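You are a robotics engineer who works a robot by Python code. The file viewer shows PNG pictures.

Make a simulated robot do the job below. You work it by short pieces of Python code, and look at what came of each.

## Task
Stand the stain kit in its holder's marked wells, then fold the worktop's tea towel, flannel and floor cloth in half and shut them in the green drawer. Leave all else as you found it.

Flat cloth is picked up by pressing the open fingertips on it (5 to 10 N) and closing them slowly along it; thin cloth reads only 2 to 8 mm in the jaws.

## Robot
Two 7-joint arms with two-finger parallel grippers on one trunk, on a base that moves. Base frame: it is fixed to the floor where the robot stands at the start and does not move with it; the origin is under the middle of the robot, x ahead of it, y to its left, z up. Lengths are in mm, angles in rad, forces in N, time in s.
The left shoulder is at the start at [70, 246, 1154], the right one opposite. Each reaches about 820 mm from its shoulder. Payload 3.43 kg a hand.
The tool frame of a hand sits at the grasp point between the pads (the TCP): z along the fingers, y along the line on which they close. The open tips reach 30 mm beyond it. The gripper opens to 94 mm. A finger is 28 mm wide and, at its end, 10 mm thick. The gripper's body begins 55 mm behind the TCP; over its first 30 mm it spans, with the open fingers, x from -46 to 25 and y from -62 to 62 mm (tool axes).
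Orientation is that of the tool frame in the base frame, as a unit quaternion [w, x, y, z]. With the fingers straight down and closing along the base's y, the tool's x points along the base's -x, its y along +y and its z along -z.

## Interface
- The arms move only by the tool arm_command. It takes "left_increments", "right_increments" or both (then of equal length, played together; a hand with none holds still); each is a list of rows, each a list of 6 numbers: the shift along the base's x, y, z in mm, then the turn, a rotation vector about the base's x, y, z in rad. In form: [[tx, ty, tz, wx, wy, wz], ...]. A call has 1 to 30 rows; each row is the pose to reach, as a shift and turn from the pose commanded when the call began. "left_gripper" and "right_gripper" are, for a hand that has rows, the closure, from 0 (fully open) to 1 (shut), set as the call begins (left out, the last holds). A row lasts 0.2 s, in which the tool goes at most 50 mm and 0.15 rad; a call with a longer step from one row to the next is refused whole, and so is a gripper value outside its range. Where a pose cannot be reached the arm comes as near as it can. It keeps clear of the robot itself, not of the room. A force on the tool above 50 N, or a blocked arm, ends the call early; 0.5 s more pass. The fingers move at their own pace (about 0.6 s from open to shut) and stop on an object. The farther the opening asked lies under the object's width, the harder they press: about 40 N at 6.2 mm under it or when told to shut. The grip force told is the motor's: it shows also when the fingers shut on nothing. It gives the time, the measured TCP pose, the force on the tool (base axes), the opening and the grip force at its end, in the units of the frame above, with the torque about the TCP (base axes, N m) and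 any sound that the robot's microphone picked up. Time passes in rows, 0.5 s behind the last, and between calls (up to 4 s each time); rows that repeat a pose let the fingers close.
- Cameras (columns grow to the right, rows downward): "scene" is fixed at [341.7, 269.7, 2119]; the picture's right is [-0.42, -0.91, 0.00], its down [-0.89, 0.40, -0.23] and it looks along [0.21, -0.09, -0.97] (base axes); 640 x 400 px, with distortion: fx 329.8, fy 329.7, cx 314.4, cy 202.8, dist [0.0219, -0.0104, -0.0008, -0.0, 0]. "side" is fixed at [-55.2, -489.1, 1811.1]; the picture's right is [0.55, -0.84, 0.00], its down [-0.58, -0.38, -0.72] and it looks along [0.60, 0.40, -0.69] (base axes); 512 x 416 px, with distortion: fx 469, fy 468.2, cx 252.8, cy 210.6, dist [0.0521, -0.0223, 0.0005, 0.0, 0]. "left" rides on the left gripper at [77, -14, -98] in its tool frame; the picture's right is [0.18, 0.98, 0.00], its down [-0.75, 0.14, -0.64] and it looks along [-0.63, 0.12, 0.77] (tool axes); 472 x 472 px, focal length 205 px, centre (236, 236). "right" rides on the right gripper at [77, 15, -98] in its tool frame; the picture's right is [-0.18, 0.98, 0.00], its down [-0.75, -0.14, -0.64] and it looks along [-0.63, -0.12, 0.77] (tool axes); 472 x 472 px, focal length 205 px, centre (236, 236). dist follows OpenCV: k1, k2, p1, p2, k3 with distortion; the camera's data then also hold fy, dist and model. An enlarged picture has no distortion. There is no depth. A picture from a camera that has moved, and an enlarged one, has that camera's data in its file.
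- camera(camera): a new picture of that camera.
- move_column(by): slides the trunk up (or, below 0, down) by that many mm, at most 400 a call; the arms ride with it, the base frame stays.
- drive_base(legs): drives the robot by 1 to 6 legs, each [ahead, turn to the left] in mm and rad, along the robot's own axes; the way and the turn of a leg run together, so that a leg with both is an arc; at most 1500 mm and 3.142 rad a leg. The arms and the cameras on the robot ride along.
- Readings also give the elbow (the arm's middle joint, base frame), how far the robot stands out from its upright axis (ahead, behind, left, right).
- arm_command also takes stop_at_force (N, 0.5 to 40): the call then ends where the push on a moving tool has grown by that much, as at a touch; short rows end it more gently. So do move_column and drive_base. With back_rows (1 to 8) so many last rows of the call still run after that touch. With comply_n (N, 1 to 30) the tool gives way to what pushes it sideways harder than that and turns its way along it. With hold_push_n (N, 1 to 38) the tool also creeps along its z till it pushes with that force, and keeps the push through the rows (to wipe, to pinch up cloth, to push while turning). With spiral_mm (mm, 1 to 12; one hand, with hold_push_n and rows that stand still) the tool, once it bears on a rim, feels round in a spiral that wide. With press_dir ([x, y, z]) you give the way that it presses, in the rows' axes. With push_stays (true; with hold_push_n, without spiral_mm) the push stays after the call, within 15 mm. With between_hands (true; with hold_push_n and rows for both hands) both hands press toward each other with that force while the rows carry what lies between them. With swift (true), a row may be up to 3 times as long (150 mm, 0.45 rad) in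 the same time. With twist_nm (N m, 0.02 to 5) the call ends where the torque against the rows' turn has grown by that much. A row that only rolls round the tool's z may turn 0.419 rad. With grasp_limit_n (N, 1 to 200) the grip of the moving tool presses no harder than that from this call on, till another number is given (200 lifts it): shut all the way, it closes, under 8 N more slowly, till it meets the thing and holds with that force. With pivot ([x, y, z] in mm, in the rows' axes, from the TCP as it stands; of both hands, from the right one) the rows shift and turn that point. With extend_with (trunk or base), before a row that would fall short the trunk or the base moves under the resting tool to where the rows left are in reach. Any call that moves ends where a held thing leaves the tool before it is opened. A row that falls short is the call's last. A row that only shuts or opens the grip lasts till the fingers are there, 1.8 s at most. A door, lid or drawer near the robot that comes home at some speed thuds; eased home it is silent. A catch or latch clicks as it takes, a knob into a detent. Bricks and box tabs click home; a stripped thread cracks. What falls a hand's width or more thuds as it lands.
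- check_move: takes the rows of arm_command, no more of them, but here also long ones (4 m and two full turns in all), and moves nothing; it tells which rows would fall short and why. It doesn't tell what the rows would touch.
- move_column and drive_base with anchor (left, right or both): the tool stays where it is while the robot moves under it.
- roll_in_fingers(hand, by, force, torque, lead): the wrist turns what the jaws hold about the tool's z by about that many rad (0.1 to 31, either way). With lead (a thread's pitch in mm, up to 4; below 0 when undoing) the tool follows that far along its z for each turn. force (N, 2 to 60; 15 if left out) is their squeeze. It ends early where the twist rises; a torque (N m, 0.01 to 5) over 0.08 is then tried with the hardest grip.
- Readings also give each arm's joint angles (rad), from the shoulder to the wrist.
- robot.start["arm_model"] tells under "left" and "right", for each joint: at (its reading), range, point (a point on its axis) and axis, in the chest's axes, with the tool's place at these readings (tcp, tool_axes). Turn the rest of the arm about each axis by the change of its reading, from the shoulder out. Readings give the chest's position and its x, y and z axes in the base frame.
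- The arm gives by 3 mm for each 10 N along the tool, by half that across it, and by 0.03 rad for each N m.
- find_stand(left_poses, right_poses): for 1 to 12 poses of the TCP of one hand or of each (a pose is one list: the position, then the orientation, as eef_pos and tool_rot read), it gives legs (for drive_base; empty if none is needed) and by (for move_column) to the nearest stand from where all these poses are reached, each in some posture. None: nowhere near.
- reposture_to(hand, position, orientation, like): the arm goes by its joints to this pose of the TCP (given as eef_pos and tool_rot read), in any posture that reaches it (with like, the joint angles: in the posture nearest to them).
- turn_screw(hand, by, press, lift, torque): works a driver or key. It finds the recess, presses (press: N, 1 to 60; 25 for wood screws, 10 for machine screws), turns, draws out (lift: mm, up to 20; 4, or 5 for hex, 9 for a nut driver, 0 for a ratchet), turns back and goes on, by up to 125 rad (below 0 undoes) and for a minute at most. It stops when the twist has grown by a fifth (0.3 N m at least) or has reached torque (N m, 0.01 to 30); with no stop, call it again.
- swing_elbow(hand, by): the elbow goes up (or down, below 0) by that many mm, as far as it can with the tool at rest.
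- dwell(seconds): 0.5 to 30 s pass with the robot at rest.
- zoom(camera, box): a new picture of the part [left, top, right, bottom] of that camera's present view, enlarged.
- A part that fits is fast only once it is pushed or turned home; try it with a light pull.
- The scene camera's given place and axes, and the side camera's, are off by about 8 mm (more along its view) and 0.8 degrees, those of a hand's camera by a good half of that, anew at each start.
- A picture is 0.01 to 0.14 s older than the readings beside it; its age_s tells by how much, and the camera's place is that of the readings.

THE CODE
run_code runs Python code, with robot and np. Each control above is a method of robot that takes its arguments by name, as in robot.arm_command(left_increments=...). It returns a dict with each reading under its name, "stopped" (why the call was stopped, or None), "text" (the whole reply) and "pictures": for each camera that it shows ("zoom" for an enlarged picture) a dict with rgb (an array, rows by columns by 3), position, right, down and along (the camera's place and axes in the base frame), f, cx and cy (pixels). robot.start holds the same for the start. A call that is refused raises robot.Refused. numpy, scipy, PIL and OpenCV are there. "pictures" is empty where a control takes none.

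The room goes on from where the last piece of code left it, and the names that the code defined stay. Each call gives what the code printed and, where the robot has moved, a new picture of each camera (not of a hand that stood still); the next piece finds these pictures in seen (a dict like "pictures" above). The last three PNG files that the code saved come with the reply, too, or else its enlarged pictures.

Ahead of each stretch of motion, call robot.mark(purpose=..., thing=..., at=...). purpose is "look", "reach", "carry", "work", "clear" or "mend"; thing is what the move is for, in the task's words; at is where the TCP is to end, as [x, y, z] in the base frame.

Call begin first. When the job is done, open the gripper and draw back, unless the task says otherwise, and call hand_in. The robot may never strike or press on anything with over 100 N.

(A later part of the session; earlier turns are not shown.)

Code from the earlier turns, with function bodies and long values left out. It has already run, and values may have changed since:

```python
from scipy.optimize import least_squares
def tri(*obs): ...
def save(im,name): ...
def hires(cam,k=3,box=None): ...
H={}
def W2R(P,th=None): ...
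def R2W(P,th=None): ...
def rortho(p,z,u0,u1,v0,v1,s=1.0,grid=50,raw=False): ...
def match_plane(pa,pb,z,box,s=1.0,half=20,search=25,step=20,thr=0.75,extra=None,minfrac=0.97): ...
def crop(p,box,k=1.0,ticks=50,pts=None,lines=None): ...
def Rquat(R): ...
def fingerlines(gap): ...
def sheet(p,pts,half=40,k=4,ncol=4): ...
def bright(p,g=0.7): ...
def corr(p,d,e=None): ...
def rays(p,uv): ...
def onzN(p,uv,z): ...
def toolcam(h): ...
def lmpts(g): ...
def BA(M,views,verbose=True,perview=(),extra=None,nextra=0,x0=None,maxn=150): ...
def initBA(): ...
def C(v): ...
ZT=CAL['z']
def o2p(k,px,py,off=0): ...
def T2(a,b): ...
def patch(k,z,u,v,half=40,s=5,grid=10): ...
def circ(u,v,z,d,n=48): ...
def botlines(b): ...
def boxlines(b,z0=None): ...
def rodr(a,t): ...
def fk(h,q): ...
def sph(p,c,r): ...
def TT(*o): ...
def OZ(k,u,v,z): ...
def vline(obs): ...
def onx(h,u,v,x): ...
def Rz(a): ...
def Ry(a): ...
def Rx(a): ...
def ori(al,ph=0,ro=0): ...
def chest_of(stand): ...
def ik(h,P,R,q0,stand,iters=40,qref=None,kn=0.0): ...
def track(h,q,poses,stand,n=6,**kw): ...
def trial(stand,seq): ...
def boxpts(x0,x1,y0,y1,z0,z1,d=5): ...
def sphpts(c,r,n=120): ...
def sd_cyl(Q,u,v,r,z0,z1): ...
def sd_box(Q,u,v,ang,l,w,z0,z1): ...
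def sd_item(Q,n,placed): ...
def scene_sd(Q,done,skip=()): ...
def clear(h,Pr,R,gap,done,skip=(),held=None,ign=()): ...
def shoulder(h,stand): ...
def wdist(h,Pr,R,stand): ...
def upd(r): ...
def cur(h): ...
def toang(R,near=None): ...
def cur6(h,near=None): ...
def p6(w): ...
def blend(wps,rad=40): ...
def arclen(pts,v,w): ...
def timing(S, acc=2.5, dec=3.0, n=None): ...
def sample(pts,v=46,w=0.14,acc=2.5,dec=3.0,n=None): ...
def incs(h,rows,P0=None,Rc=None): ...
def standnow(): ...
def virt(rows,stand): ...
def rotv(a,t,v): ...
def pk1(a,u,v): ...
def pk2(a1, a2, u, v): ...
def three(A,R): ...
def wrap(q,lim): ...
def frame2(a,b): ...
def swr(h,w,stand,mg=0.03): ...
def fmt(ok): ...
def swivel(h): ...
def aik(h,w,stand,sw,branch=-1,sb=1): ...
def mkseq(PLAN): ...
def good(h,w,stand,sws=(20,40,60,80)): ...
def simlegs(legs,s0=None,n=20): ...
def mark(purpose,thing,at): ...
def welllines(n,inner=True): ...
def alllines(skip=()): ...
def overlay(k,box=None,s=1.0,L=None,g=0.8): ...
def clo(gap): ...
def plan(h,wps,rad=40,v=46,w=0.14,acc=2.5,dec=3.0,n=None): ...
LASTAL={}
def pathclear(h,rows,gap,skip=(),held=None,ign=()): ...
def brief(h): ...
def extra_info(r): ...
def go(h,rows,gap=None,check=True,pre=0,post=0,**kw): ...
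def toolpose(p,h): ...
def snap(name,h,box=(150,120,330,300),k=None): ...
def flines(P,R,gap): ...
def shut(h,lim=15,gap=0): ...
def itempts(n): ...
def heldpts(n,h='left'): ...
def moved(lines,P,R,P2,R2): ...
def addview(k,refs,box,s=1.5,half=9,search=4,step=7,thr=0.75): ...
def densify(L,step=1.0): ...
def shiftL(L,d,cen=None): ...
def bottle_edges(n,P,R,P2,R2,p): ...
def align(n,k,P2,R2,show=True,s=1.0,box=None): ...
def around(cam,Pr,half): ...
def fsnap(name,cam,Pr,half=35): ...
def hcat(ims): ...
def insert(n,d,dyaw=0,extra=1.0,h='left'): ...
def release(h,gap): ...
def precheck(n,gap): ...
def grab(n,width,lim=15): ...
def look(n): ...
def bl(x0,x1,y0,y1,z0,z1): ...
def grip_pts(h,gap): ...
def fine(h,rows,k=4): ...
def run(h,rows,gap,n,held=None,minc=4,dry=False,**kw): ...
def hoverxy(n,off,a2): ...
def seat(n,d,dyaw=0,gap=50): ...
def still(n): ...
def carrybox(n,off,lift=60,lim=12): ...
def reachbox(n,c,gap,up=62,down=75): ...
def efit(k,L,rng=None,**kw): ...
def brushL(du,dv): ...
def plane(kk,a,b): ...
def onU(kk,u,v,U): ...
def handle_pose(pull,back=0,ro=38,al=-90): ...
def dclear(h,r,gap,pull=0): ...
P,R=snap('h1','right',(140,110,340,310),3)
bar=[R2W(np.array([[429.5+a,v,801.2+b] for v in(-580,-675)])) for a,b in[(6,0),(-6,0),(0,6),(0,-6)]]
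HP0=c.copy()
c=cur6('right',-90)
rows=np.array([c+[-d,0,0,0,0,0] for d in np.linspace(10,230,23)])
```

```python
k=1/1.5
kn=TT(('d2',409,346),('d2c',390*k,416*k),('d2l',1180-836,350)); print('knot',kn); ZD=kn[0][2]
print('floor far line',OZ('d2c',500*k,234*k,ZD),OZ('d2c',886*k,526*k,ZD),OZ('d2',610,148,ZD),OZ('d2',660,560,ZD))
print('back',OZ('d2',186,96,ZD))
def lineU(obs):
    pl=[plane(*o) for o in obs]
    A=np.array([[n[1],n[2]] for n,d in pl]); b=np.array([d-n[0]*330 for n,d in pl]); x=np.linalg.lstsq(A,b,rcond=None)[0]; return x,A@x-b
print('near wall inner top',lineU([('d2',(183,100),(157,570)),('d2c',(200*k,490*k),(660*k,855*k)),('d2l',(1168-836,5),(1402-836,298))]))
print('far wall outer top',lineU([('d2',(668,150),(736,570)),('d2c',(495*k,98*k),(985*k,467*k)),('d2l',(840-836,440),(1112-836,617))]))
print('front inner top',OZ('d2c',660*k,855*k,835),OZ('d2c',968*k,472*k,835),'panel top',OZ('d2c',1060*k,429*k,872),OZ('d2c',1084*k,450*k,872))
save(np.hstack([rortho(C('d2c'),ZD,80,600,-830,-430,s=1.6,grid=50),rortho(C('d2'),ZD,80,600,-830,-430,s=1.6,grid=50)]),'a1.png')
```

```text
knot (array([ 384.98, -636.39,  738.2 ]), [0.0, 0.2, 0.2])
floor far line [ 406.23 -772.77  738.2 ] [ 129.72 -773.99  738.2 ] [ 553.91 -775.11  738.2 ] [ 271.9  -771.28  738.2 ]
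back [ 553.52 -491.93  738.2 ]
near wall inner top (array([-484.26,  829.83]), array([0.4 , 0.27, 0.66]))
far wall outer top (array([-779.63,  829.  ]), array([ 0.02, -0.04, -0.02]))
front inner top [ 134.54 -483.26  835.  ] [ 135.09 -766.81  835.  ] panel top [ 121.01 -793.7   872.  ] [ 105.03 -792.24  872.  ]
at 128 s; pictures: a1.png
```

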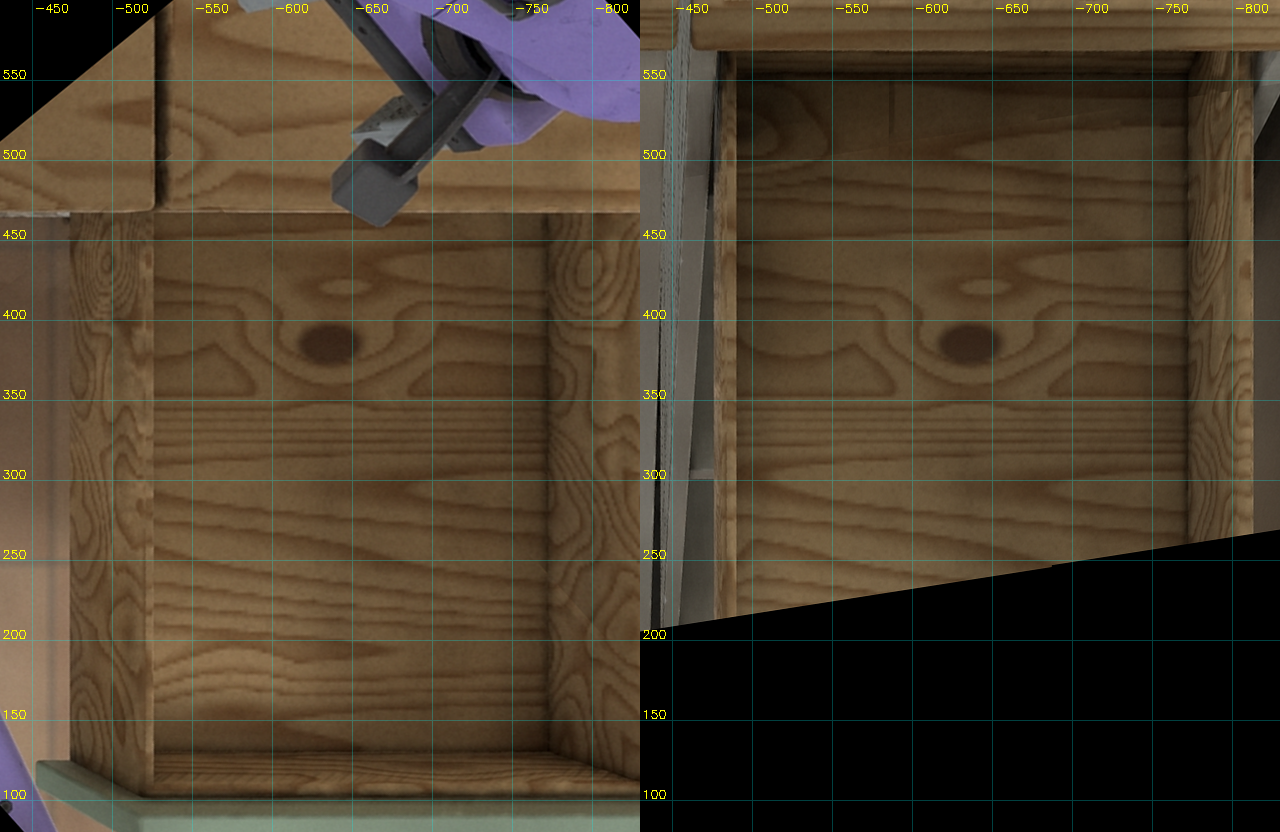

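```python
PULL=360.0
def env_sd(Q):
    d=dict(top=sd_box(Q,763,0,0,600,1610,868,ZT).min(),panel=sd_box(Q,473-PULL,-628,0,18,340,725,872).min(),
      near=sd_box(Q,700-PULL,-479,0,440,10,726,830).min(),far=sd_box(Q,700-PULL,-777,0,440,10,726,830).min(),inner=sd_box(Q,486.5-PULL,-628,0,9,300,726,830).min(),
      floor=sd_box(Q,700-PULL,-628,0,440,300,726,738).min(),bar=sd_box(Q,429.5-PULL,-628,0,12,121,795,807).min(),wall=sd_box(Q,700,-880,0,980,108,0,2000).min(),
      kit=sd_box(Q,847,-613,0,202,318,ZT,1050).min(),vac=sd_box(Q,975,-210,0,130,440,ZT,1070).min(),jars=sd_box(Q,940,65,0,110,100,ZT,950).min())
    return d
def hpts(h,r,gap): return W2R(grip_pts(h,gap)@ori(*r[3:]).T)+r[:3]
def eclear(h,r,gap,ign=()):
    d=env_sd(hpts(h,p6(r),gap)); [d.pop(k) for k in ign]; k=min(d,key=d.get); return (round(float(d[k])),k)
from scipy.spatial import cKDTree
def between(rl,rr,gap): return round(float(cKDTree(hpts('left',p6(rl),gap)).query(hpts('right',p6(rr),gap))[0].min()))
def rel2room(p,stand):
    p=p6(p); return np.r_[np.array(stand[:2])+Rz(np.radians(stand[2]))[:2,:2]@p[:2],p[2],p[3]+stand[2],p[4:]]
def room2rel(p,stand):
    p=p6(p); return np.r_[Rz(-np.radians(stand[2]))[:2,:2]@(p[:2]-np.array(stand[:2])),p[2],p[3]-stand[2],p[4:]]
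stT=(170,220,0,1154); stD=(180,-160,-90,1154)
pL=np.array([728.5,446,938,91.5,0,0]); pR=np.array([734.5,214,938,91.5,0,0])
preL,preR=pL+[0,0,90,0,0,0],pR+[0,0,90,0,0,0]
upL,upR=pL+[0,0,210,0,0,0],pR+[0,0,210,0,0,0]
def layp(U,V,z,ro): return np.array([U,V,z,0,0,-ro])
print(W2R(ori(0,0,-20)[:,2]))
lay=[(-740,950,15),(-640,850,20),(-540,812,20)]
for V,z,ro in lay:
    l,r=layp(407,V,z,ro),layp(175,V,z,ro); print(eclear('left',l,4),eclear('right',r,4),between(l,r,4),fmt(swr('left',l,stD)),fmt(swr('right',r,stD)))
for l,r in[(pL,pR),(upL,upR)]: print(fmt(swr('left',l,stT)),fmt(swr('right',r,stT)),between(l,r,70))
s0=standnow()
c=cur6('right',-90)
seqL=np.vstack([[cur6('left',-50)]*2,virt([preL,pL,upL],stT),virt([layp(407,*x) for x in lay],stD)])
seqR=np.vstack([handle_pose(360,70),[60,-640,980,-60,0,20],virt([preR,pR,upR],stT),virt([layp(175,*x) for x in lay],stD)])
print(robot.check_move(left_increments=incs('left',seqL),right_increments=incs('right',seqR))['text'])
print(seqL[2],seqR[2])
```

```text
[ 0.   -0.34 -0.94]
(43, 'top') (55, 'wall') 74 -20..120 0..150
(9, 'top') (30, 'inner') 74 -20..20 10..150
(9, 'top') (9, 'panel') 74 10..80 20..150
-20..90 0..150 74
-30..70,100..100 0..110 74
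every row is in reach
[ 567.33 -565.09 1028.2    26.83    0.      0.  ] [ 360.2  -669.77 1028.2    26.83    0.      0.  ]
at 128 s; pictures: scene, side
```

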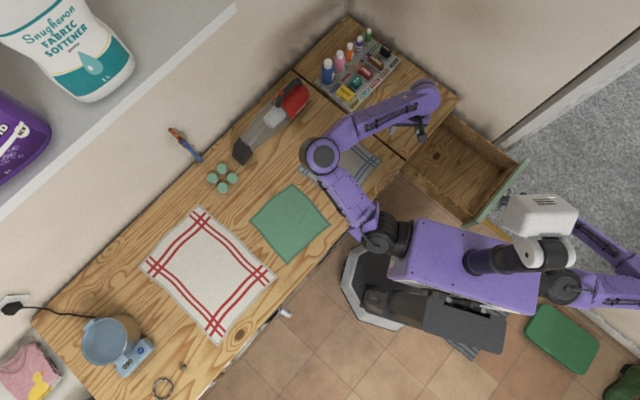

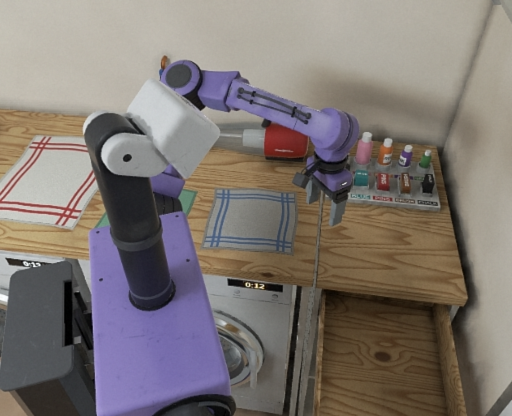

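```python
def plan2(wL,wR,radL=40,radR=40,**kw):
    a=plan('left',wL,radL,**kw); b=plan('right',wR,radR,**kw); n=max(len(a),len(b))
    return plan('left',wL,radL,n=n,**kw),plan('right',wR,radR,n=n,**kw)
def chk2(a,b,gap,ign=()):
    fa,fb=fine('left',a,2),fine('right',b,2)
    o=[(eclear('left',x,gap,ign),eclear('right',y,gap,ign),between(x,y,gap)) for x,y in zip(fa,fb)]
    print('min left',min(x[0] for x in o),'right',min(x[1] for x in o),'between',min(x[2] for x in o),'rows',len(a)); return o
def go2(a,b,gap=None,check=True,post=0,**kw):
    ia,ib=incs('left',np.array([p6(x) for x in a])),incs('right',np.array([p6(x) for x in b]))
    ia+=[ia[-1]]*post; ib+=[ib[-1]]*post
    if check:
        t=robot.check_move(left_increments=ia,right_increments=ib)['text']
        if 'every row is in reach' not in t: raise Exception(t)
    g={} if gap is None else dict(left_gripper=clo(gap),right_gripper=clo(gap))
    r=upd(robot.arm_command(left_increments=ia,right_increments=ib,**g,**kw))
    LASTAL['left'],LASTAL['right']=p6(a[-1])[3],p6(b[-1])[3]
    brief('left');brief('right'); extra_info(r); return r
def solve_legs(template,target,x0):
    sol=least_squares(lambda x:simlegs(template(x))[-1]-np.array(target[:3]),x0).x
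    return [[float(a),float(t)] for a,t in template(sol)]
def drive(legs):
    h0=standnow()[2]; r=upd(robot.drive_base(legs=legs)); d=standnow()[2]-h0
    tot=np.degrees(sum(t for a,t in legs))
    for h in LASTAL: LASTAL[h]+=tot
    print('stand',np.array(standnow()).round(1),r['stopped']); brief('left');brief('right'); extra_info(r); return r
LASTAL['right']=-90
mark('clear','green drawer handle',handle_pose(360,70)); release('right',30)
tL,tR=virt([preL],stT)[0],virt([preR],stT)[0]
c=cur6('right',-90)
a,b=plan2([tL],[handle_pose(360,75),[70,-640,985,-55,0,15],tR],radR=[35,70])
o=chk2(a,b,30); print([x[1] for x in o[:12]])
legs=solve_legs(lambda x:[[-70,x[0]],[x[1],0],[-60,x[2]]],stT,[-0.7,-260,1.8]); print(legs)
for t in simlegs(legs,n=4): print(t.round(),'L',rel2room(room2rel(preL,stT),t)[:2].round(),'R',rel2room(room2rel(preR,stT),t)[:2].round())
```

```text
right t=128.5 pose [  60.5 -629.3  811.2  -89.9    0.    38.4] F [-0.8  0.1 -1.5] T [ 0.04 -0.2  -0.03] gap 29.8 grip 0.0 sw 72 q [ 1.83  1.46  0.67  2.11 -1.2  -0.52  0.85] zc 1154.2 stopped None
min left (90, 'top') right (6, 'bar') between 74 rows 20
[(6, 'bar'), (6, 'bar'), (8, 'bar'), (18, 'bar'), (32, 'bar'), (42, 'panel'), (39, 'panel'), (40, 'panel'), (41, 'panel'), (45, 'panel'), (50, 'panel'), (56, 'panel')]
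[[-70.0, -0.742174315201276], [-279.3366499460199, 0.0], [-60.0, 1.8708283431396897]]
[ 117. -140.  -75.] L [ 477. -623.] R [ 254. -688.]
[ 114. -123.  -86.] L [ 379. -664.] R [ 148. -686.]
[ 114. -105.  -97.] L [ 275. -686.] R [  44. -666.]
[ 118.  -88. -107.] L [ 169. -689.] R [ -54. -626.]
[ 139.  -22. -107.] L [ 190. -622.] R [ -34. -559.]
[ 159.   45. -107.] L [ 210. -555.] R [ -13. -492.]
[ 180.  112. -107.] L [ 231. -489.] R [   7. -426.]
[ 201.  179. -107.] L [ 251. -422.] R [  28. -359.]
[202. 193. -80.] L [ 518. -319.] R [ 290. -364.]
[196. 207. -54.] L [ 709. -108.] R [ 526. -251.]
[184. 217. -27.] L [785. 167.] R [685. -43.]
[170. 220.   0.] L [728. 446.] R [734. 214.]
at 129 s; pictures: scene, right, side
```

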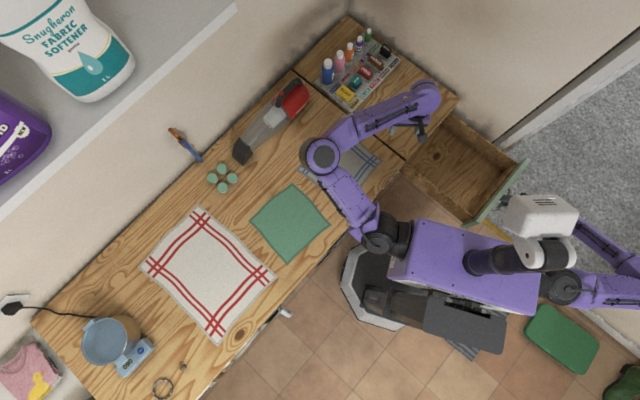

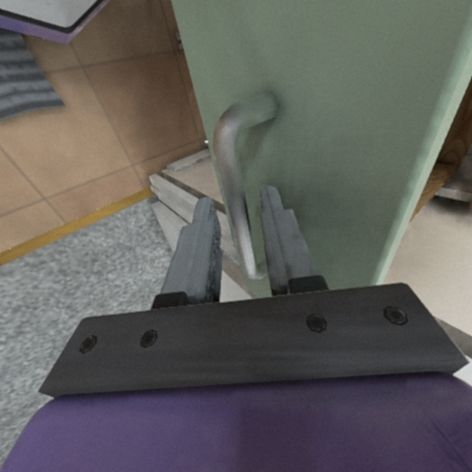

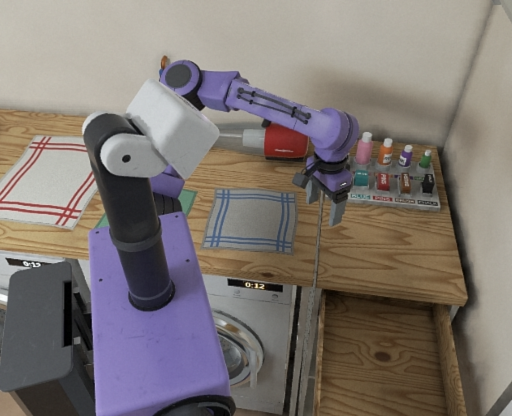

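```python
legs=solve_legs(lambda x:[[-70,x[0]],[x[1],0],[-12,x[2]]],stT,[-0.7,-260,1.8]); print(legs,simlegs(legs)[:,0].max())
robot.mark(purpose='reach',thing='tea towel',at=[float(x) for x in R2W((pL[:3]+pR[:3])/2)])
go2(a,b)
drive(legs)
```

```text
[[-70.0, -0.6453978226210638], [-306.53243673835567, 0.0], [-12.0, 1.7740518505594758]] 176.76413400358365
left t=133.1 pose [ 565.9 -564.  1028.1   26.6    0.2   -0.2] F [0.3 0.3 0.4] T [-0.07  0.03 -0.01] gap 73.4 grip 0.1 sw 45 q [ 2.35  0.52  0.62  1.53 -0.44 -1.43  2.55] zc 1153.7 stopped None
right t=133.1 pose [ 359.  -669.2 1028.8   26.6    0.1   -0.4] F [-0.  -0.5 -0.5] T [0.06 0.01 0.01] gap 29.8 grip 0.1 sw 73 q [ 1.85  0.17  1.35  1.18 -0.68 -1.83 -0.04] zc 1153.7 stopped None
  >> left joints allow a turn about the tool's z of: [6.283, -1.222]
  >> right joints allow a turn about the tool's z of: [3.665, -3.491]
stand [ 168.3  216.6    0.5 1154.7] None
left t=141.6 pose [ 724.6  447.8 1028.1   92.3    0.1    0.1] F [0.  0.5 0. ] T [-0.08 -0.04 -0.02] gap 73.4 grip 0.0 sw 44 q [ 2.34  0.51  0.62  1.53 -0.43 -1.42  2.55] zc 1154.7 stopped None
right t=141.6 pose [ 732.9  215.6 1028.6   91.7   -0.1   -0.3] F [ 0.2  0.2 -0.3] T [-0.01  0.03  0.01] gap 29.8 grip 0.0 sw 74 q [ 1.83  0.17  1.36  1.18 -0.69 -1.85 -0.04] zc 1154.7 stopped None
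at 142 s; pictures: scene, right, left, side
```

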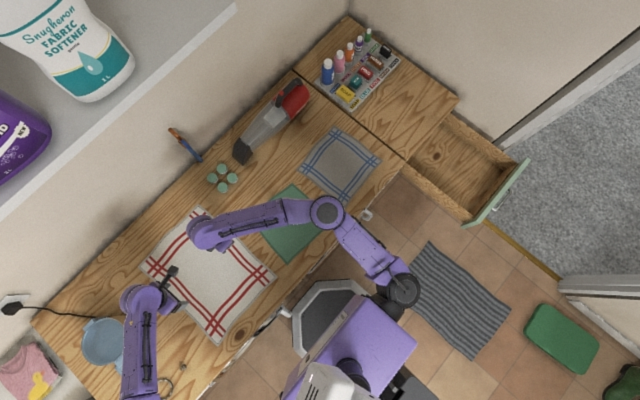

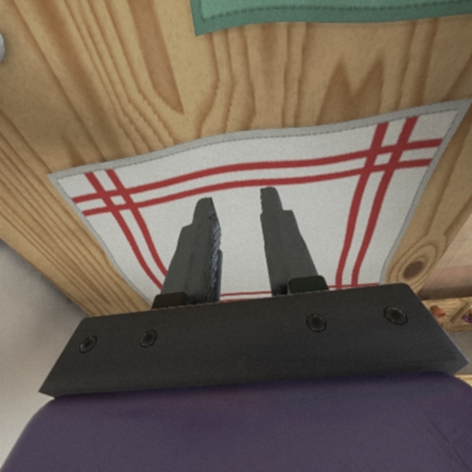

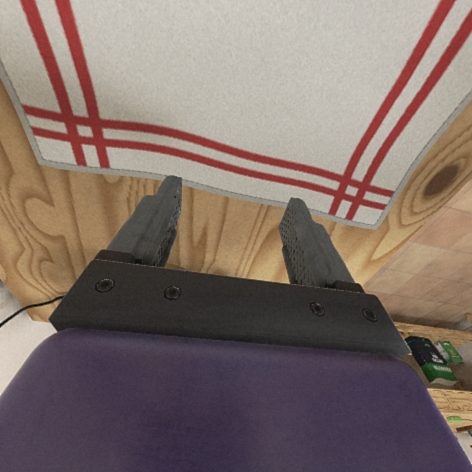

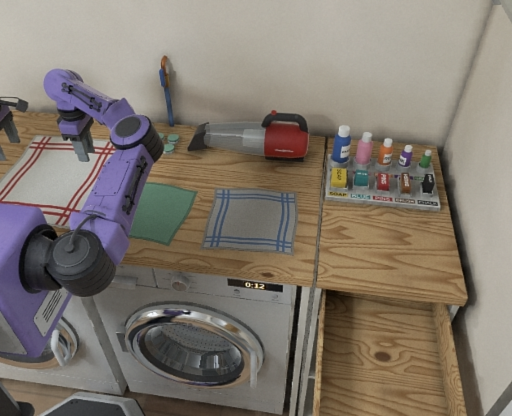

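```python
H['tl']=hires('left',2,[0,0,472,240]); H['tr']=hires('right',2,[0,0,472,320])
save(np.hstack([rortho(C(k),ZT+2,490,970,150,540,s=1.3,grid=50) for k in ['scene5','tl','tr']]),'a1.png')
for k in ['tl','tr']:
    m=match_plane(C('scene5'),C(k),ZT,(460,1000,80,640),s=1.5,half=10,search=6,step=8,thr=0.75); print(k,len(m),np.median(m[:,6:8],0) if len(m) else '')
    m=match_plane(C('scene5'),C(k),ZT+2,(500,960,170,520),s=1.5,half=14,search=6,step=6,thr=0.85,extra=[(520,935,190,495)])
    X=np.array([W2R(tri((C('scene5'),*r[:2]),(C(k),*r[2:4]))[0]) for r in m]); s=(X[:,0]>540)&(X[:,0]<920)&(X[:,1]>205)&(X[:,1]<480); print(' cloth z',s.sum(),np.percentile(X[s,2],[10,50,90]),'wood z',np.median(X[~s,2]))
```

```text
tl 210 [-0.52  1.53]
 cloth z 350 [905.55 909.35 910.44] wood z 910.3809430903069
tr 436 [-1.02  1.21]
 cloth z 437 [909.32 910.4  910.83] wood z 910.119316130394
at 142 s; pictures: a1.png
```

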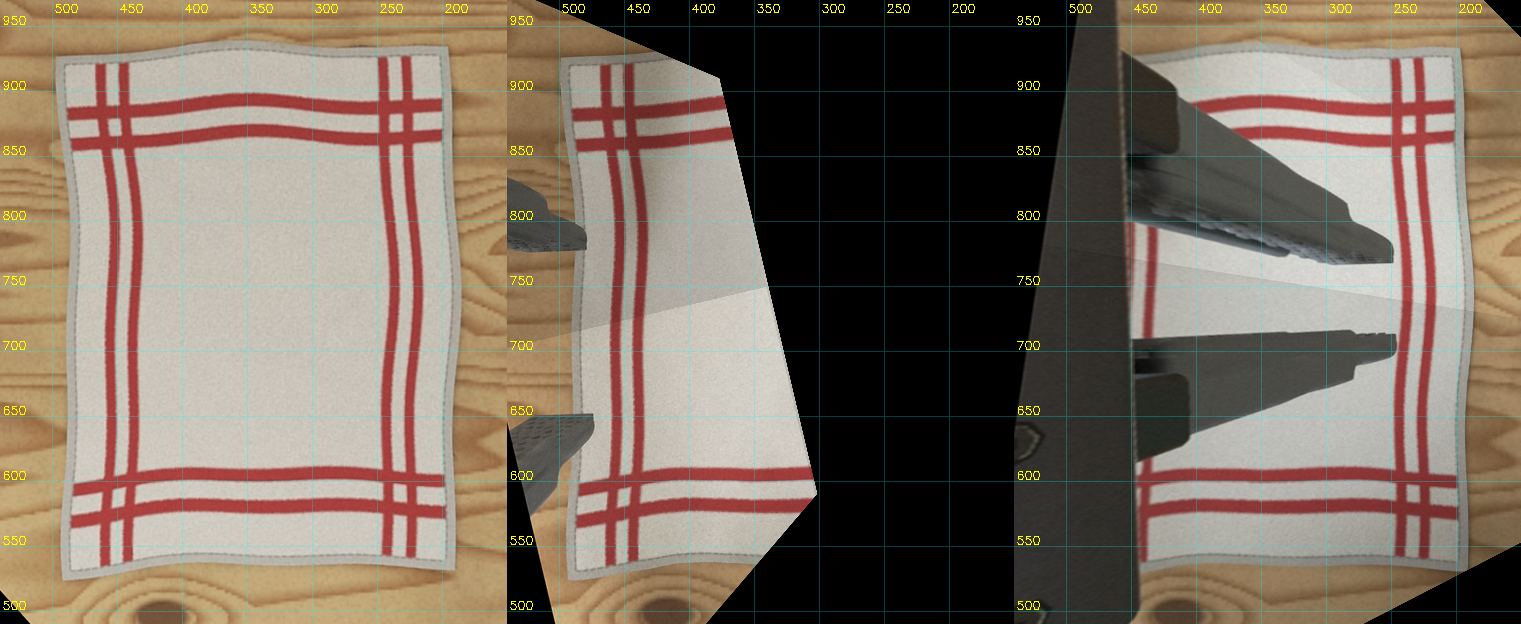

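```python
def mid(a,b): return (np.array(a[:3],float)+np.array(b[:3],float))/2
def still2(n,gap=None,**kw):
    g={} if gap is None else dict(left_gripper=clo(gap),right_gripper=clo(gap))
    r=upd(robot.arm_command(left_increments=[[0.]*6]*n,right_increments=[[0.]*6]*n,**g,**kw)); brief('left');brief('right'); extra_info(r); return r
pL=np.array([728,447,945,91.5,0,0]); pR=np.array([733.5,215,945,91.5,0,0])
a,b=plan2([pL],[pR],v=30,dec=4)
mark('reach','tea towel',mid(pL,pR)); go2(a,b,gap=76)
mark('work','tea towel',mid(pL,pR)-[0,0,6]); still2(5,hold_push_n=7)
```

```text
left t=143.4 pose [727.9 446.7 945.   91.7   0.1   0.1] F [0.  0.  0.7] T [-0.01 -0.02  0.02] gap 76.4 grip 0.0 sw 43 q [ 2.19  0.49  0.59  1.53 -0.56 -1.23  2.5 ] zc 1155.2 stopped None
right t=143.4 pose [733.3 215.  944.7  91.7  -0.1  -0.3] F [0.6 0.2 0.2] T [-0.05  0.06  0.01] gap 76.0 grip 0.1 sw 75 q [ 1.7   0.17  1.31  1.2  -0.86 -1.68 -0.09] zc 1155.2 stopped None
  >> left joints allow a turn about the tool's z of: [5.934, -1.396]
  >> right joints allow a turn about the tool's z of: [3.665, -3.142]
left t=144.6 pose [728.  446.7 941.3  91.4   0.1  -0.1] F [-0.   0.4  7.1] T [-0.1   0.09  0.05] gap 76.4 grip 0.1 sw 43 q [ 2.18  0.48  0.58  1.52 -0.57 -1.22  2.49] zc 1155.3 stopped None
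right t=144.6 pose [733.1 215.  941.6  91.8  -0.1  -0.1] F [2.3 0.7 7.1] T [-0.21  0.12  0.02] gap 75.8 grip 0.2 sw 75 q [ 1.69  0.16  1.31  1.18 -0.86 -1.68 -0.1 ] zc 1155.3 stopped None
  >> left_mean force: [0.28, 0.49, 3.82]
  >> right_mean force: [1.15, 0.94, 4.68]
  >> left joints allow a turn about the tool's z of: [5.934, -1.396]
  >> right joints allow a turn about the tool's z of: [3.665, -3.142]
at 145 s; pictures: scene, right, left, side
```

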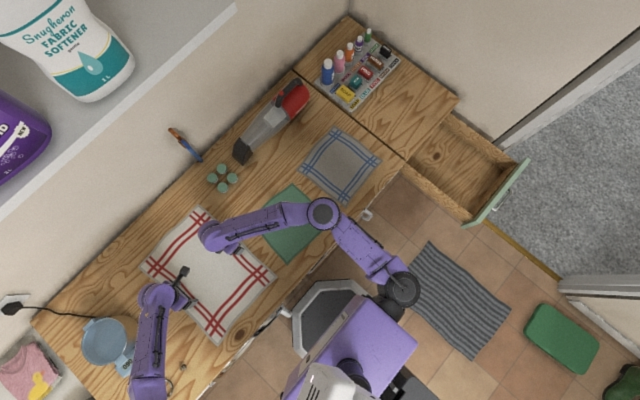

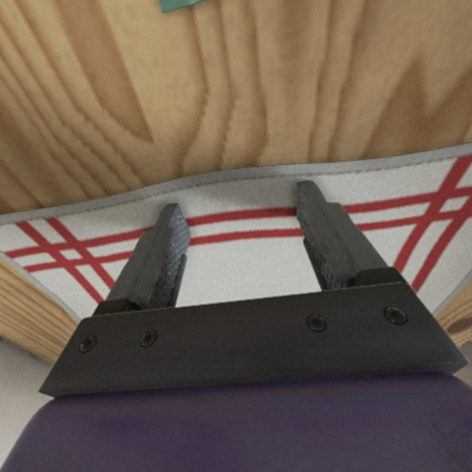

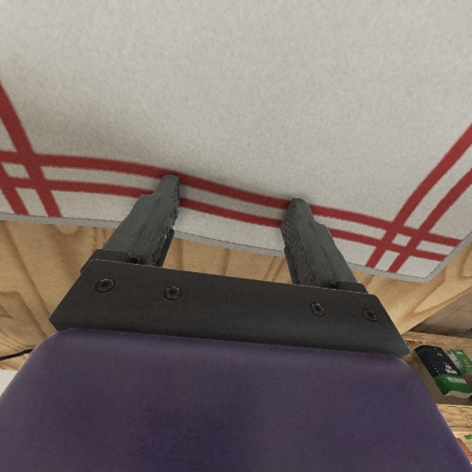

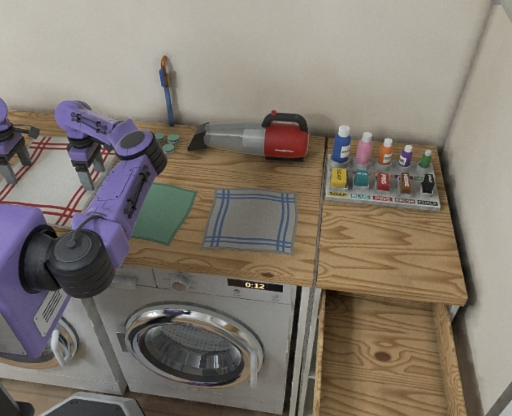

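```python
still2(7,gap=0,hold_push_n=7,grasp_limit_n=25)
def views(tag,boxes=None):
    H[tag+'l']=dict(robot.zoom(camera='left',box=[110,70,360,320])['pictures']['zoom'],cam='left')
    H[tag+'r']=dict(robot.zoom(camera='right',box=[110,70,360,320])['pictures']['zoom'],cam='right')
    return hcat([H[tag+'l']['rgb'],H[tag+'r']['rgb']])
H['p1']=hires('scene',4,[120,190,300,360]); H['p1s']=hires('side',4,[0,110,140,240])
save(views('p1'),'a1.png'); save(hcat([H['p1']['rgb'],H['p1s']['rgb']]),'b1.png')
```

```text
left t=149.0 pose [727.  445.8 941.4  91.5   0.1  -0.5] F [ 0.2 -0.8  7.4] T [-0.05  0.06  0.  ] gap 2.6 grip 24.4 sw 42 q [ 2.19  0.48  0.58  1.53 -0.57 -1.2   2.49] zc 1155.2 stopped None
right t=149.0 pose [732.4 214.5 941.6  91.6   0.1  -0.1] F [-0.6  0.5  6.7] T [-0.09  0.11  0.01] gap 5.8 grip 23.5 sw 75 q [ 1.7   0.17  1.3   1.19 -0.86 -1.67 -0.1 ] zc 1155.2 stopped None
  >> left_mean force: [0.53, -0.75, 6.87]
  >> right_mean force: [-0.81, 0.32, 7.08]
  >> left joints allow a turn about the tool's z of: [5.934, -1.396]
  >> right joints allow a turn about the tool's z of: [3.665, -3.142]
at 149 s; pictures: scene, right, left, side, a1.png, b1.png
```

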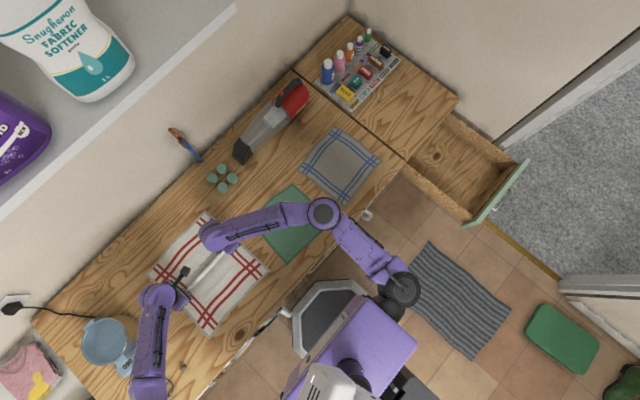

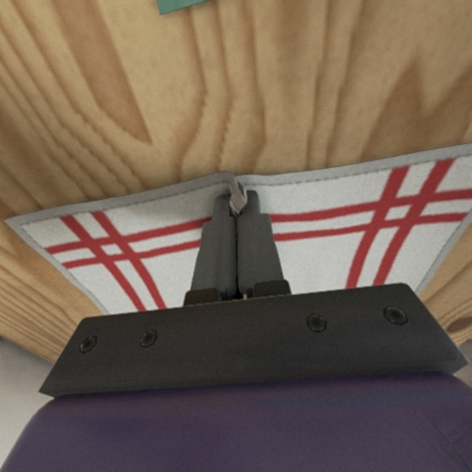

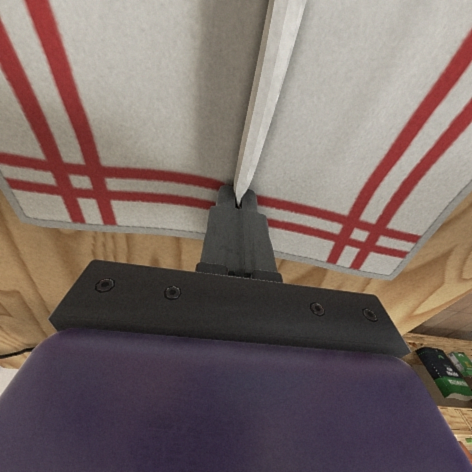

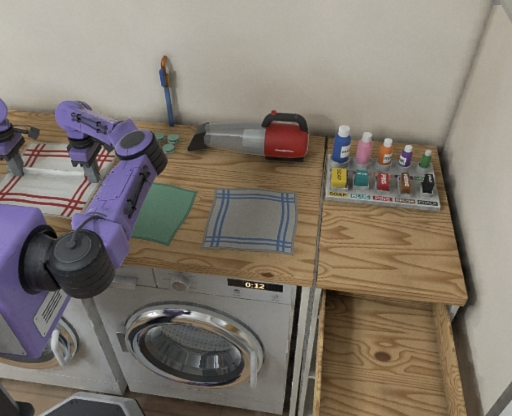

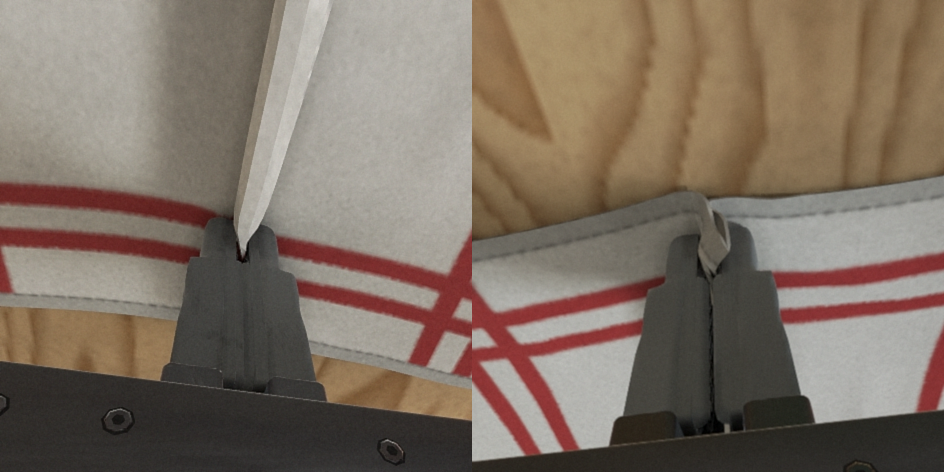

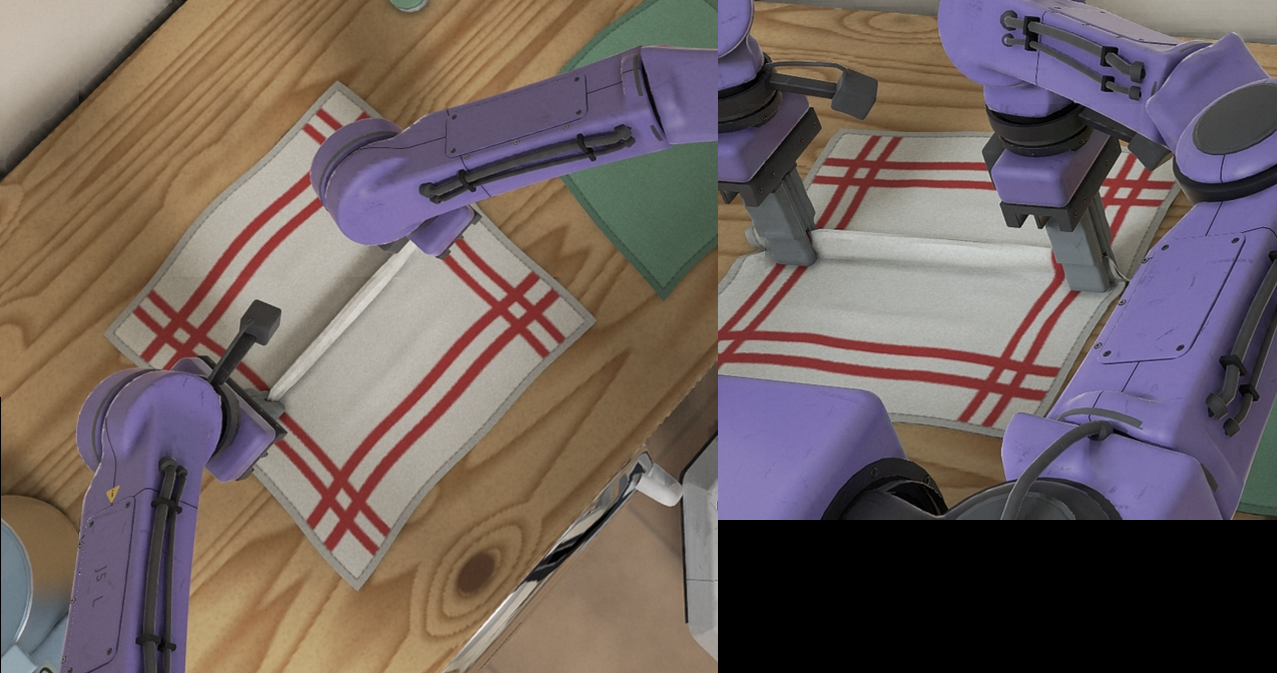

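```python
o1=rortho(C('p1'),ZT+2,520,940,150,540,s=1.6,grid=50)
cL,cR=cur6('left',91),cur6('right',91)
a,b=plan2([cL+[0,0,200,0,0,0]],[cR+[0,0,200,0,0,0]],v=22,acc=3,dec=4)
mark('work','tea towel',mid(a[-1],b[-1])); go2(a,b)
H['p2']=hires('scene',3,[100,190,313,360]); H['p2s']=hires('side',3,[0,80,170,240])
H['p2l']=dict(robot.camera(camera='left')['pictures']['left'],cam='left')
save(hcat([o1,H['p2']['rgb'],H['p2s']['rgb']]),'a1.png')
```

```text
left t=152.1 pose [ 728.3  446.4 1137.4   91.5    0.1   -0.4] F [ 0.3 -0.7 -0.3] T [-0.03  0.04  0.01] gap 2.6 grip 24.7 sw 42 q [ 2.48  0.45  0.64  1.38 -0.18 -1.71  2.57] zc 1154.8 stopped None
right t=152.1 pose [ 733.7  215.1 1138.5   91.5    0.3    0. ] F [ 0.7  0.3 -0.7] T [0.01 0.09 0.01] gap 5.8 grip 23.4 sw 70 q [ 2.01  0.1   1.38  1.   -0.41 -2.09  0.01] zc 1154.8 stopped None
  >> left joints allow a turn about the tool's z of: [6.283, -1.047]
  >> right joints allow a turn about the tool's z of: [3.491, -3.491]
at 153 s; pictures: scene, right, left, side, a1.png
```

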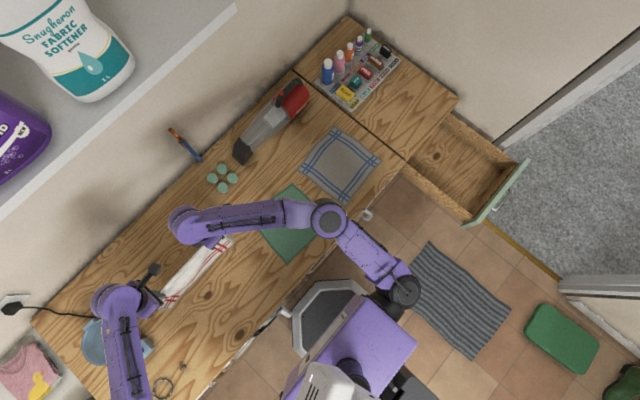

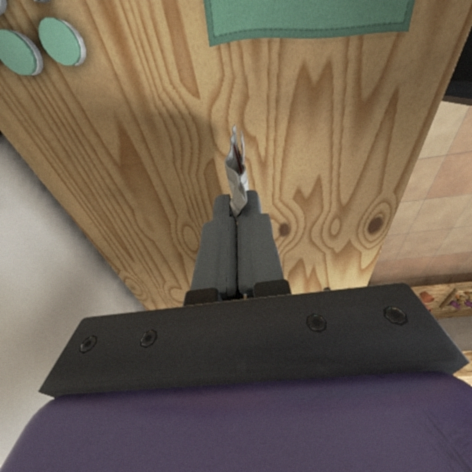

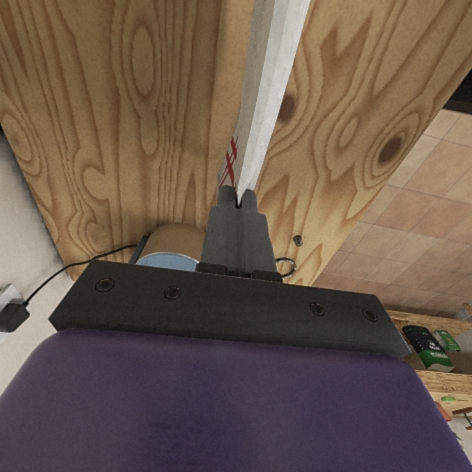

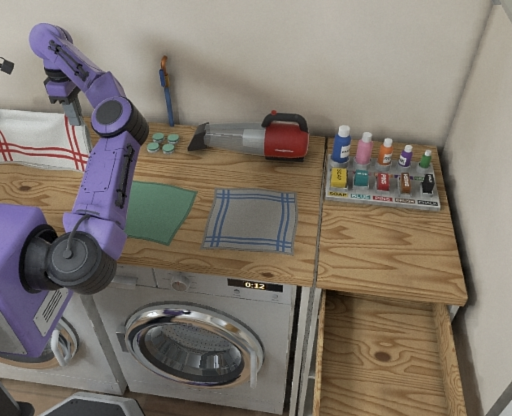

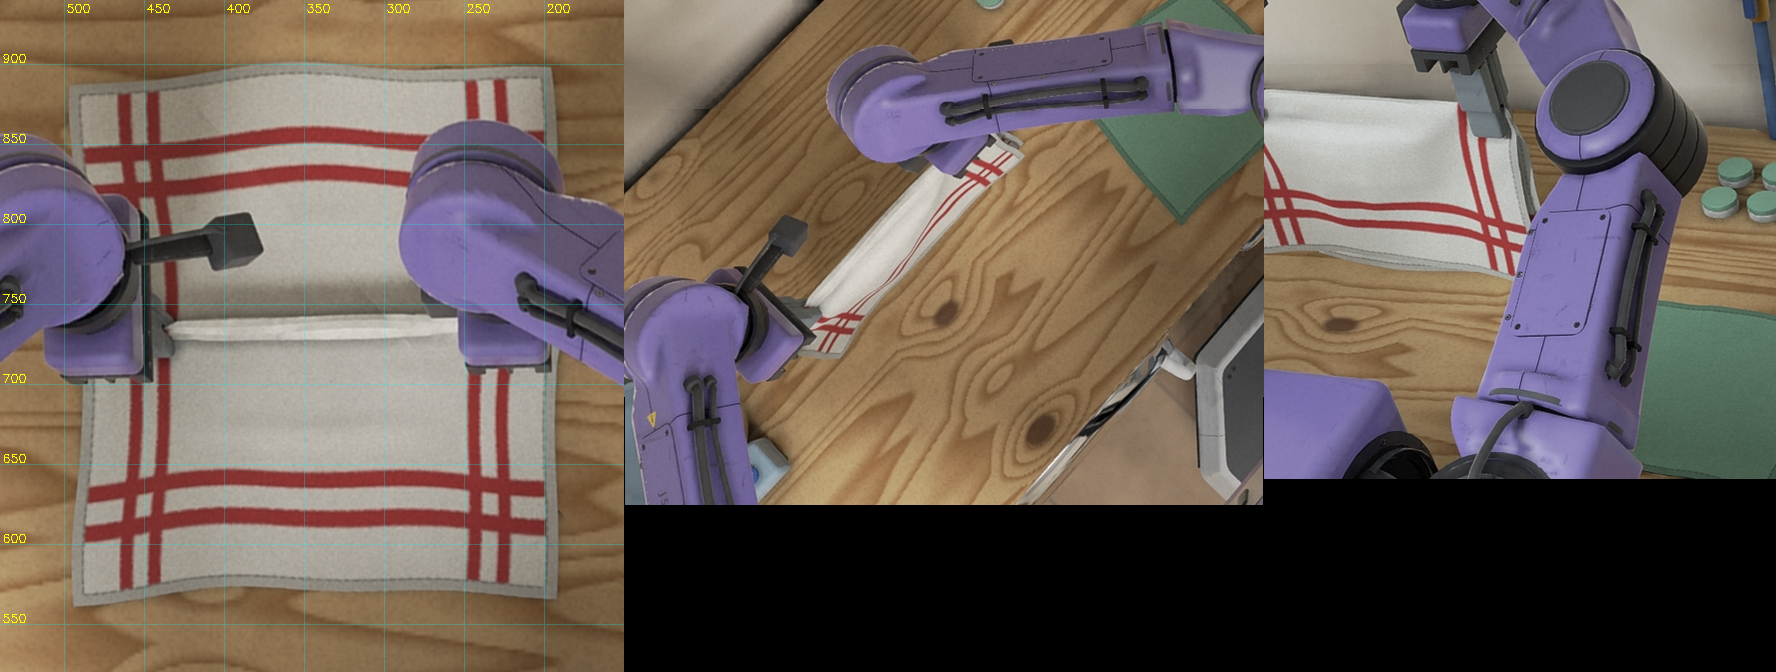

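```python
s0=standnow(); cL,cR=cur6('left',91),cur6('right',91)
lay=[(-745,1080,0),(-745,935,8),(-700,890,14),(-640,840,20),(-535,812,20)]
for sd_ in [(180,-160,-90),(165,-160,-90),(150,-160,-88),(165,-140,-85),(175,-180,-95),(180,-130,-90)]:
    sD=(*sd_,s0[3])
    print(sd_,rel2room(room2rel(cL,s0),sD)[:2].round(),rel2room(room2rel(cR,s0),sD)[:2].round(),[fmt(swr('left',layp(407,*x),sD)) for x in lay],[fmt(swr('right',layp(175,*x),sD)) for x in lay[::4]])
    print('   ',robot.check_move(left_increments=incs('left',virt([layp(407,*x) for x in lay],sD)),right_increments=incs('right',virt([layp(175,*x) for x in lay],sD)))['text'])
for x in lay: print([ (s,None if (r:=aik('left',layp(407,*x),(180,-160,-90,1154),s)) is None else r[0].round(2).tolist()) for s in (20,45)])
```

```text
(180, -160, -90) [ 405. -722.] [ 174. -725.] ['-30..80,120..120', '-20..120', '-20..130', '-20..-10,10..30,120..120', '10..80'] ['0..130', '20..150']
    every row is in reach
(165, -160, -90) [ 390. -722.] [ 159. -725.] ['-30..90,120..120', '-20..130', '-20..120', '-20..-10,10..20,110..120', '10..70'] ['0..130', '20..150']
    every row is in reach
(150, -160, -88) [ 394. -714.] [ 163. -725.] ['-30..90,120..120', '-20..130', '-20..130', '-20..-10,10..20,100..120', '-20..-20,10..70'] ['0..130', '20..150']
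    every row is in reach
(165, -140, -85) [ 438. -680.] [ 208. -704.] ['-30..100', '-20..140', '-20..130', '-10..0,90..130', '10..70,120..120'] ['-10..130', '20..150']
    every row is in reach
(175, -180, -95) [ 350. -759.] [ 119. -743.] ['-30..80,110..110', '-30..100', '-20..70', '-20..-10,10..50', '-'] ['10..130', '30..150']
    every row is in reach
(180, -130, -90) [ 405. -692.] [ 174. -695.] ['-30..90', '-20..130', '-20..130', '-20..0,110..120', '10..70'] ['0..140', '20..150']
    every row is in reach
[(20, [2.47, 0.2, 0.3, 1.33, 0.05, -1.44, 2.23]), (45, [2.33, 0.46, 0.67, 1.33, -0.3, -1.62, 2.52])]
[(20, [2.3, 0.23, 0.27, 1.54, -0.32, -0.84, 2.18]), (45, [2.16, 0.52, 0.62, 1.54, -0.76, -1.09, 2.52])]
[(20, [2.34, 0.26, 0.23, 1.82, -0.74, -0.5, 2.41]), (45, [2.19, 0.6, 0.53, 1.82, -1.16, -0.84, 2.76])]
[(20, [2.3, 0.27, 0.19, 2.07, -1.87, -0.35, -2.83]), (45, [2.17, 0.65, 0.44, 2.07, -1.77, -0.73, -3.02])]
[(20, [2.27, 0.28, 0.14, 2.38, -2.5, -0.59, -2.07]), (45, [2.17, 0.69, 0.3, 2.38, -2.21, -0.84, -2.54])]
at 153 s; pictures: scene, side
```

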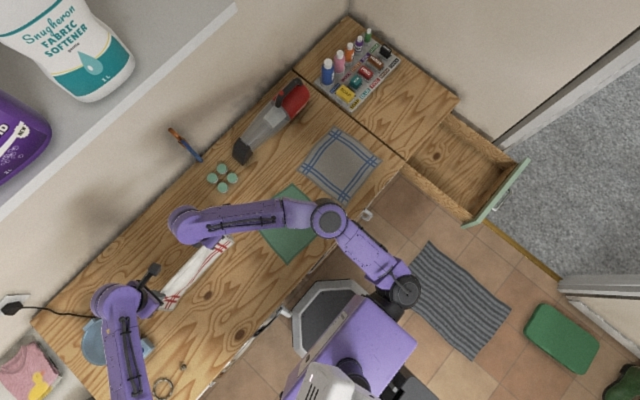

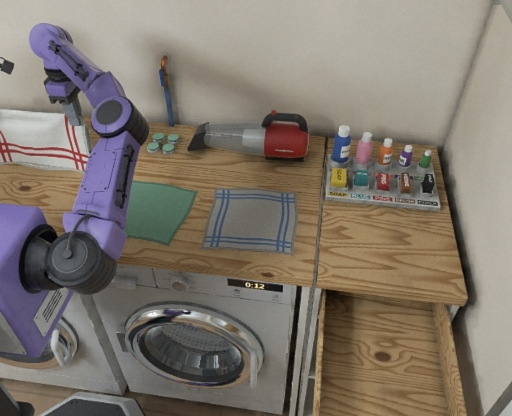

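```python
lay=[(-745,935,5),(-700,890,10),(-640,840,15),(-535,808,18)]
for sD in [(175,-150,-90,1080),(175,-150,-90,1020),(175,-120,-90,1040),(160,-120,-88,1040),(175,-120,-90,1000)]:
    print(sD,[fmt(swr('left',layp(407,*x),sD)) for x in lay],[fmt(swr('right',layp(175,*x),sD)) for x in lay],round(wdist('right',np.array([175,-745,935.]),ori(0,0,-5),sD)))
    print('    ',[[None if (r:=aik('left',layp(407,*x),sD,s)) is None else r[0][4:].round(2).tolist() for x in lay] for s in (40,)])
```

```text
(175, -150, -90, 1080) ['-20..100', '-20..90', '-20..60', '-10..-10,10..60'] ['0..150', '0..150', '10..150', '10..150'] 567
     [[[-0.46, -1.28, 2.42], [-0.75, -0.99, 2.53], [-1.21, -0.75, 2.84], [-1.82, -0.71, -2.86]]]
(175, -150, -90, 1020) ['-30..90', '-20..80,130..130', '-20..70', '-'] ['0..140', '0..140', '0..140', '0..130'] 575
     [[[-0.35, -1.43, 2.43], [-0.6, -1.12, 2.5], [-0.98, -0.86, 2.72], [-1.46, -0.74, -3.13]]]
(175, -120, -90, 1040) ['-30..100', '-20..100', '-20..80', '-20..0'] ['0..140', '0..150', '0..150', '0..140'] 598
     [[[-0.34, -1.44, 2.39], [-0.61, -1.12, 2.46], [-0.99, -0.84, 2.69], [-1.51, -0.72, -3.13]]]
(160, -120, -88, 1040) ['-30..110', '-20..100', '-20..90', '-20..10'] ['0..140', '0..150', '0..150', '10..140'] 596
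     [[[-0.33, -1.46, 2.35], [-0.59, -1.13, 2.42], [-0.97, -0.84, 2.63], [-1.49, -0.71, 3.07]]]
(175, -120, -90, 1000) ['-30..100', '-20..90', '-20..70', '-20..30'] ['0..140', '0..140', '0..140', '0..130'] 605
     [[[-0.27, -1.54, 2.4], [-0.52, -1.21, 2.45], [-0.86, -0.92, 2.63], [-1.28, -0.77, 2.99]]]
at 153 s; pictures: none, as the robot has not moved
```

```python
lay=[(-740,945,8),(-700,890,10),(-640,840,12),(-535,806,15)]
res=[]
for U_ in (110,140,170):
  for V_ in (-130,-160,-190):
    for hd in (-90,-80,-70,-60):
      for z in (1040,1100,1154):
        sD=(U_,V_,hd,z)
        dl=wdist('left',np.array([407,-740,945.]),ori(0,0,-8),sD); dr=wdist('right',np.array([175,-740,945.]),ori(0,0,-8),sD)
        if max(dl,dr)>598: continue
        q=[aik('left',layp(407,*x),sD,40) for x in lay]; qr=[aik('right',layp(175,*x),sD,70) for x in lay]
        if any(x is None for x in q+qr): continue
        j7=max(x[0][6]%(2*np.pi) for x in q); j6=min(abs(x[0][5]) for x in q)
        res.append((round(j7,2),round(j6,2),round(min(x[1] for x in qr),2),sD,round(dl),round(dr)))
for r in sorted(res)[:14]: print(r)
print([r for r in sorted(res) if r[3][3]==1154][:5])
```

```text
(np.float64(2.64), np.float64(0.71), np.float64(0.07), (110, -190, -60, 1040), 596, 428)
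(np.float64(2.7), np.float64(0.71), np.float64(0.28), (110, -160, -70, 1040), 581, 496)
(np.float64(2.74), np.float64(0.7), np.float64(0.5), (110, -130, -80, 1040), 567, 565)
(np.float64(2.75), np.float64(0.73), np.float64(-0.02), (140, -190, -60, 1040), 594, 412)
(np.float64(2.78), np.float64(0.69), np.float64(0.22), (110, -190, -70, 1040), 552, 472)
(np.float64(2.79), np.float64(0.63), np.float64(0.13), (110, -190, -60, 1100), 589, 419)
(np.float64(2.81), np.float64(0.69), np.float64(0.43), (110, -160, -80, 1040), 537, 540)
(np.float64(2.82), np.float64(0.73), np.float64(0.18), (140, -160, -70, 1040), 580, 480)
(np.float64(2.86), np.float64(0.72), np.float64(0.41), (140, -130, -80, 1040), 565, 550)
(np.float64(2.86), np.float64(0.75), np.float64(-0.11), (170, -190, -60, 1040), 594, 397)
(np.float64(2.87), np.float64(0.63), np.float64(0.33), (110, -160, -70, 1100), 575, 488)
(np.float64(2.87), np.float64(0.66), np.float64(0.33), (110, -160, -90, 1040), 495, 583)
(np.float64(2.88), np.float64(0.68), np.float64(0.37), (110, -190, -80, 1040), 508, 516)
(np.float64(2.9), np.float64(0.65), np.float64(0.04), (140, -190, -60, 1100), 587, 403)
[(np.float64(2.93), np.float64(0.58), np.float64(0.22), (110, -190, -60, 1154), 589, 419), (np.float64(3.02), np.float64(0.59), np.float64(0.41), (110, -160, -70, 1154), 574, 488), (np.float64(3.04), np.float64(0.61), np.float64(0.14), (140, -190, -60, 1154), 587, 402), (np.float64(3.08), np.float64(0.59), np.float64(0.6), (110, -130, -80, 1154), 560, 557), (np.float64(3.13), np.float64(0.62), np.float64(0.33), (140, -160, -70, 1154), 573, 471)]
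at 153 s; pictures: none, as the robot has not moved
```

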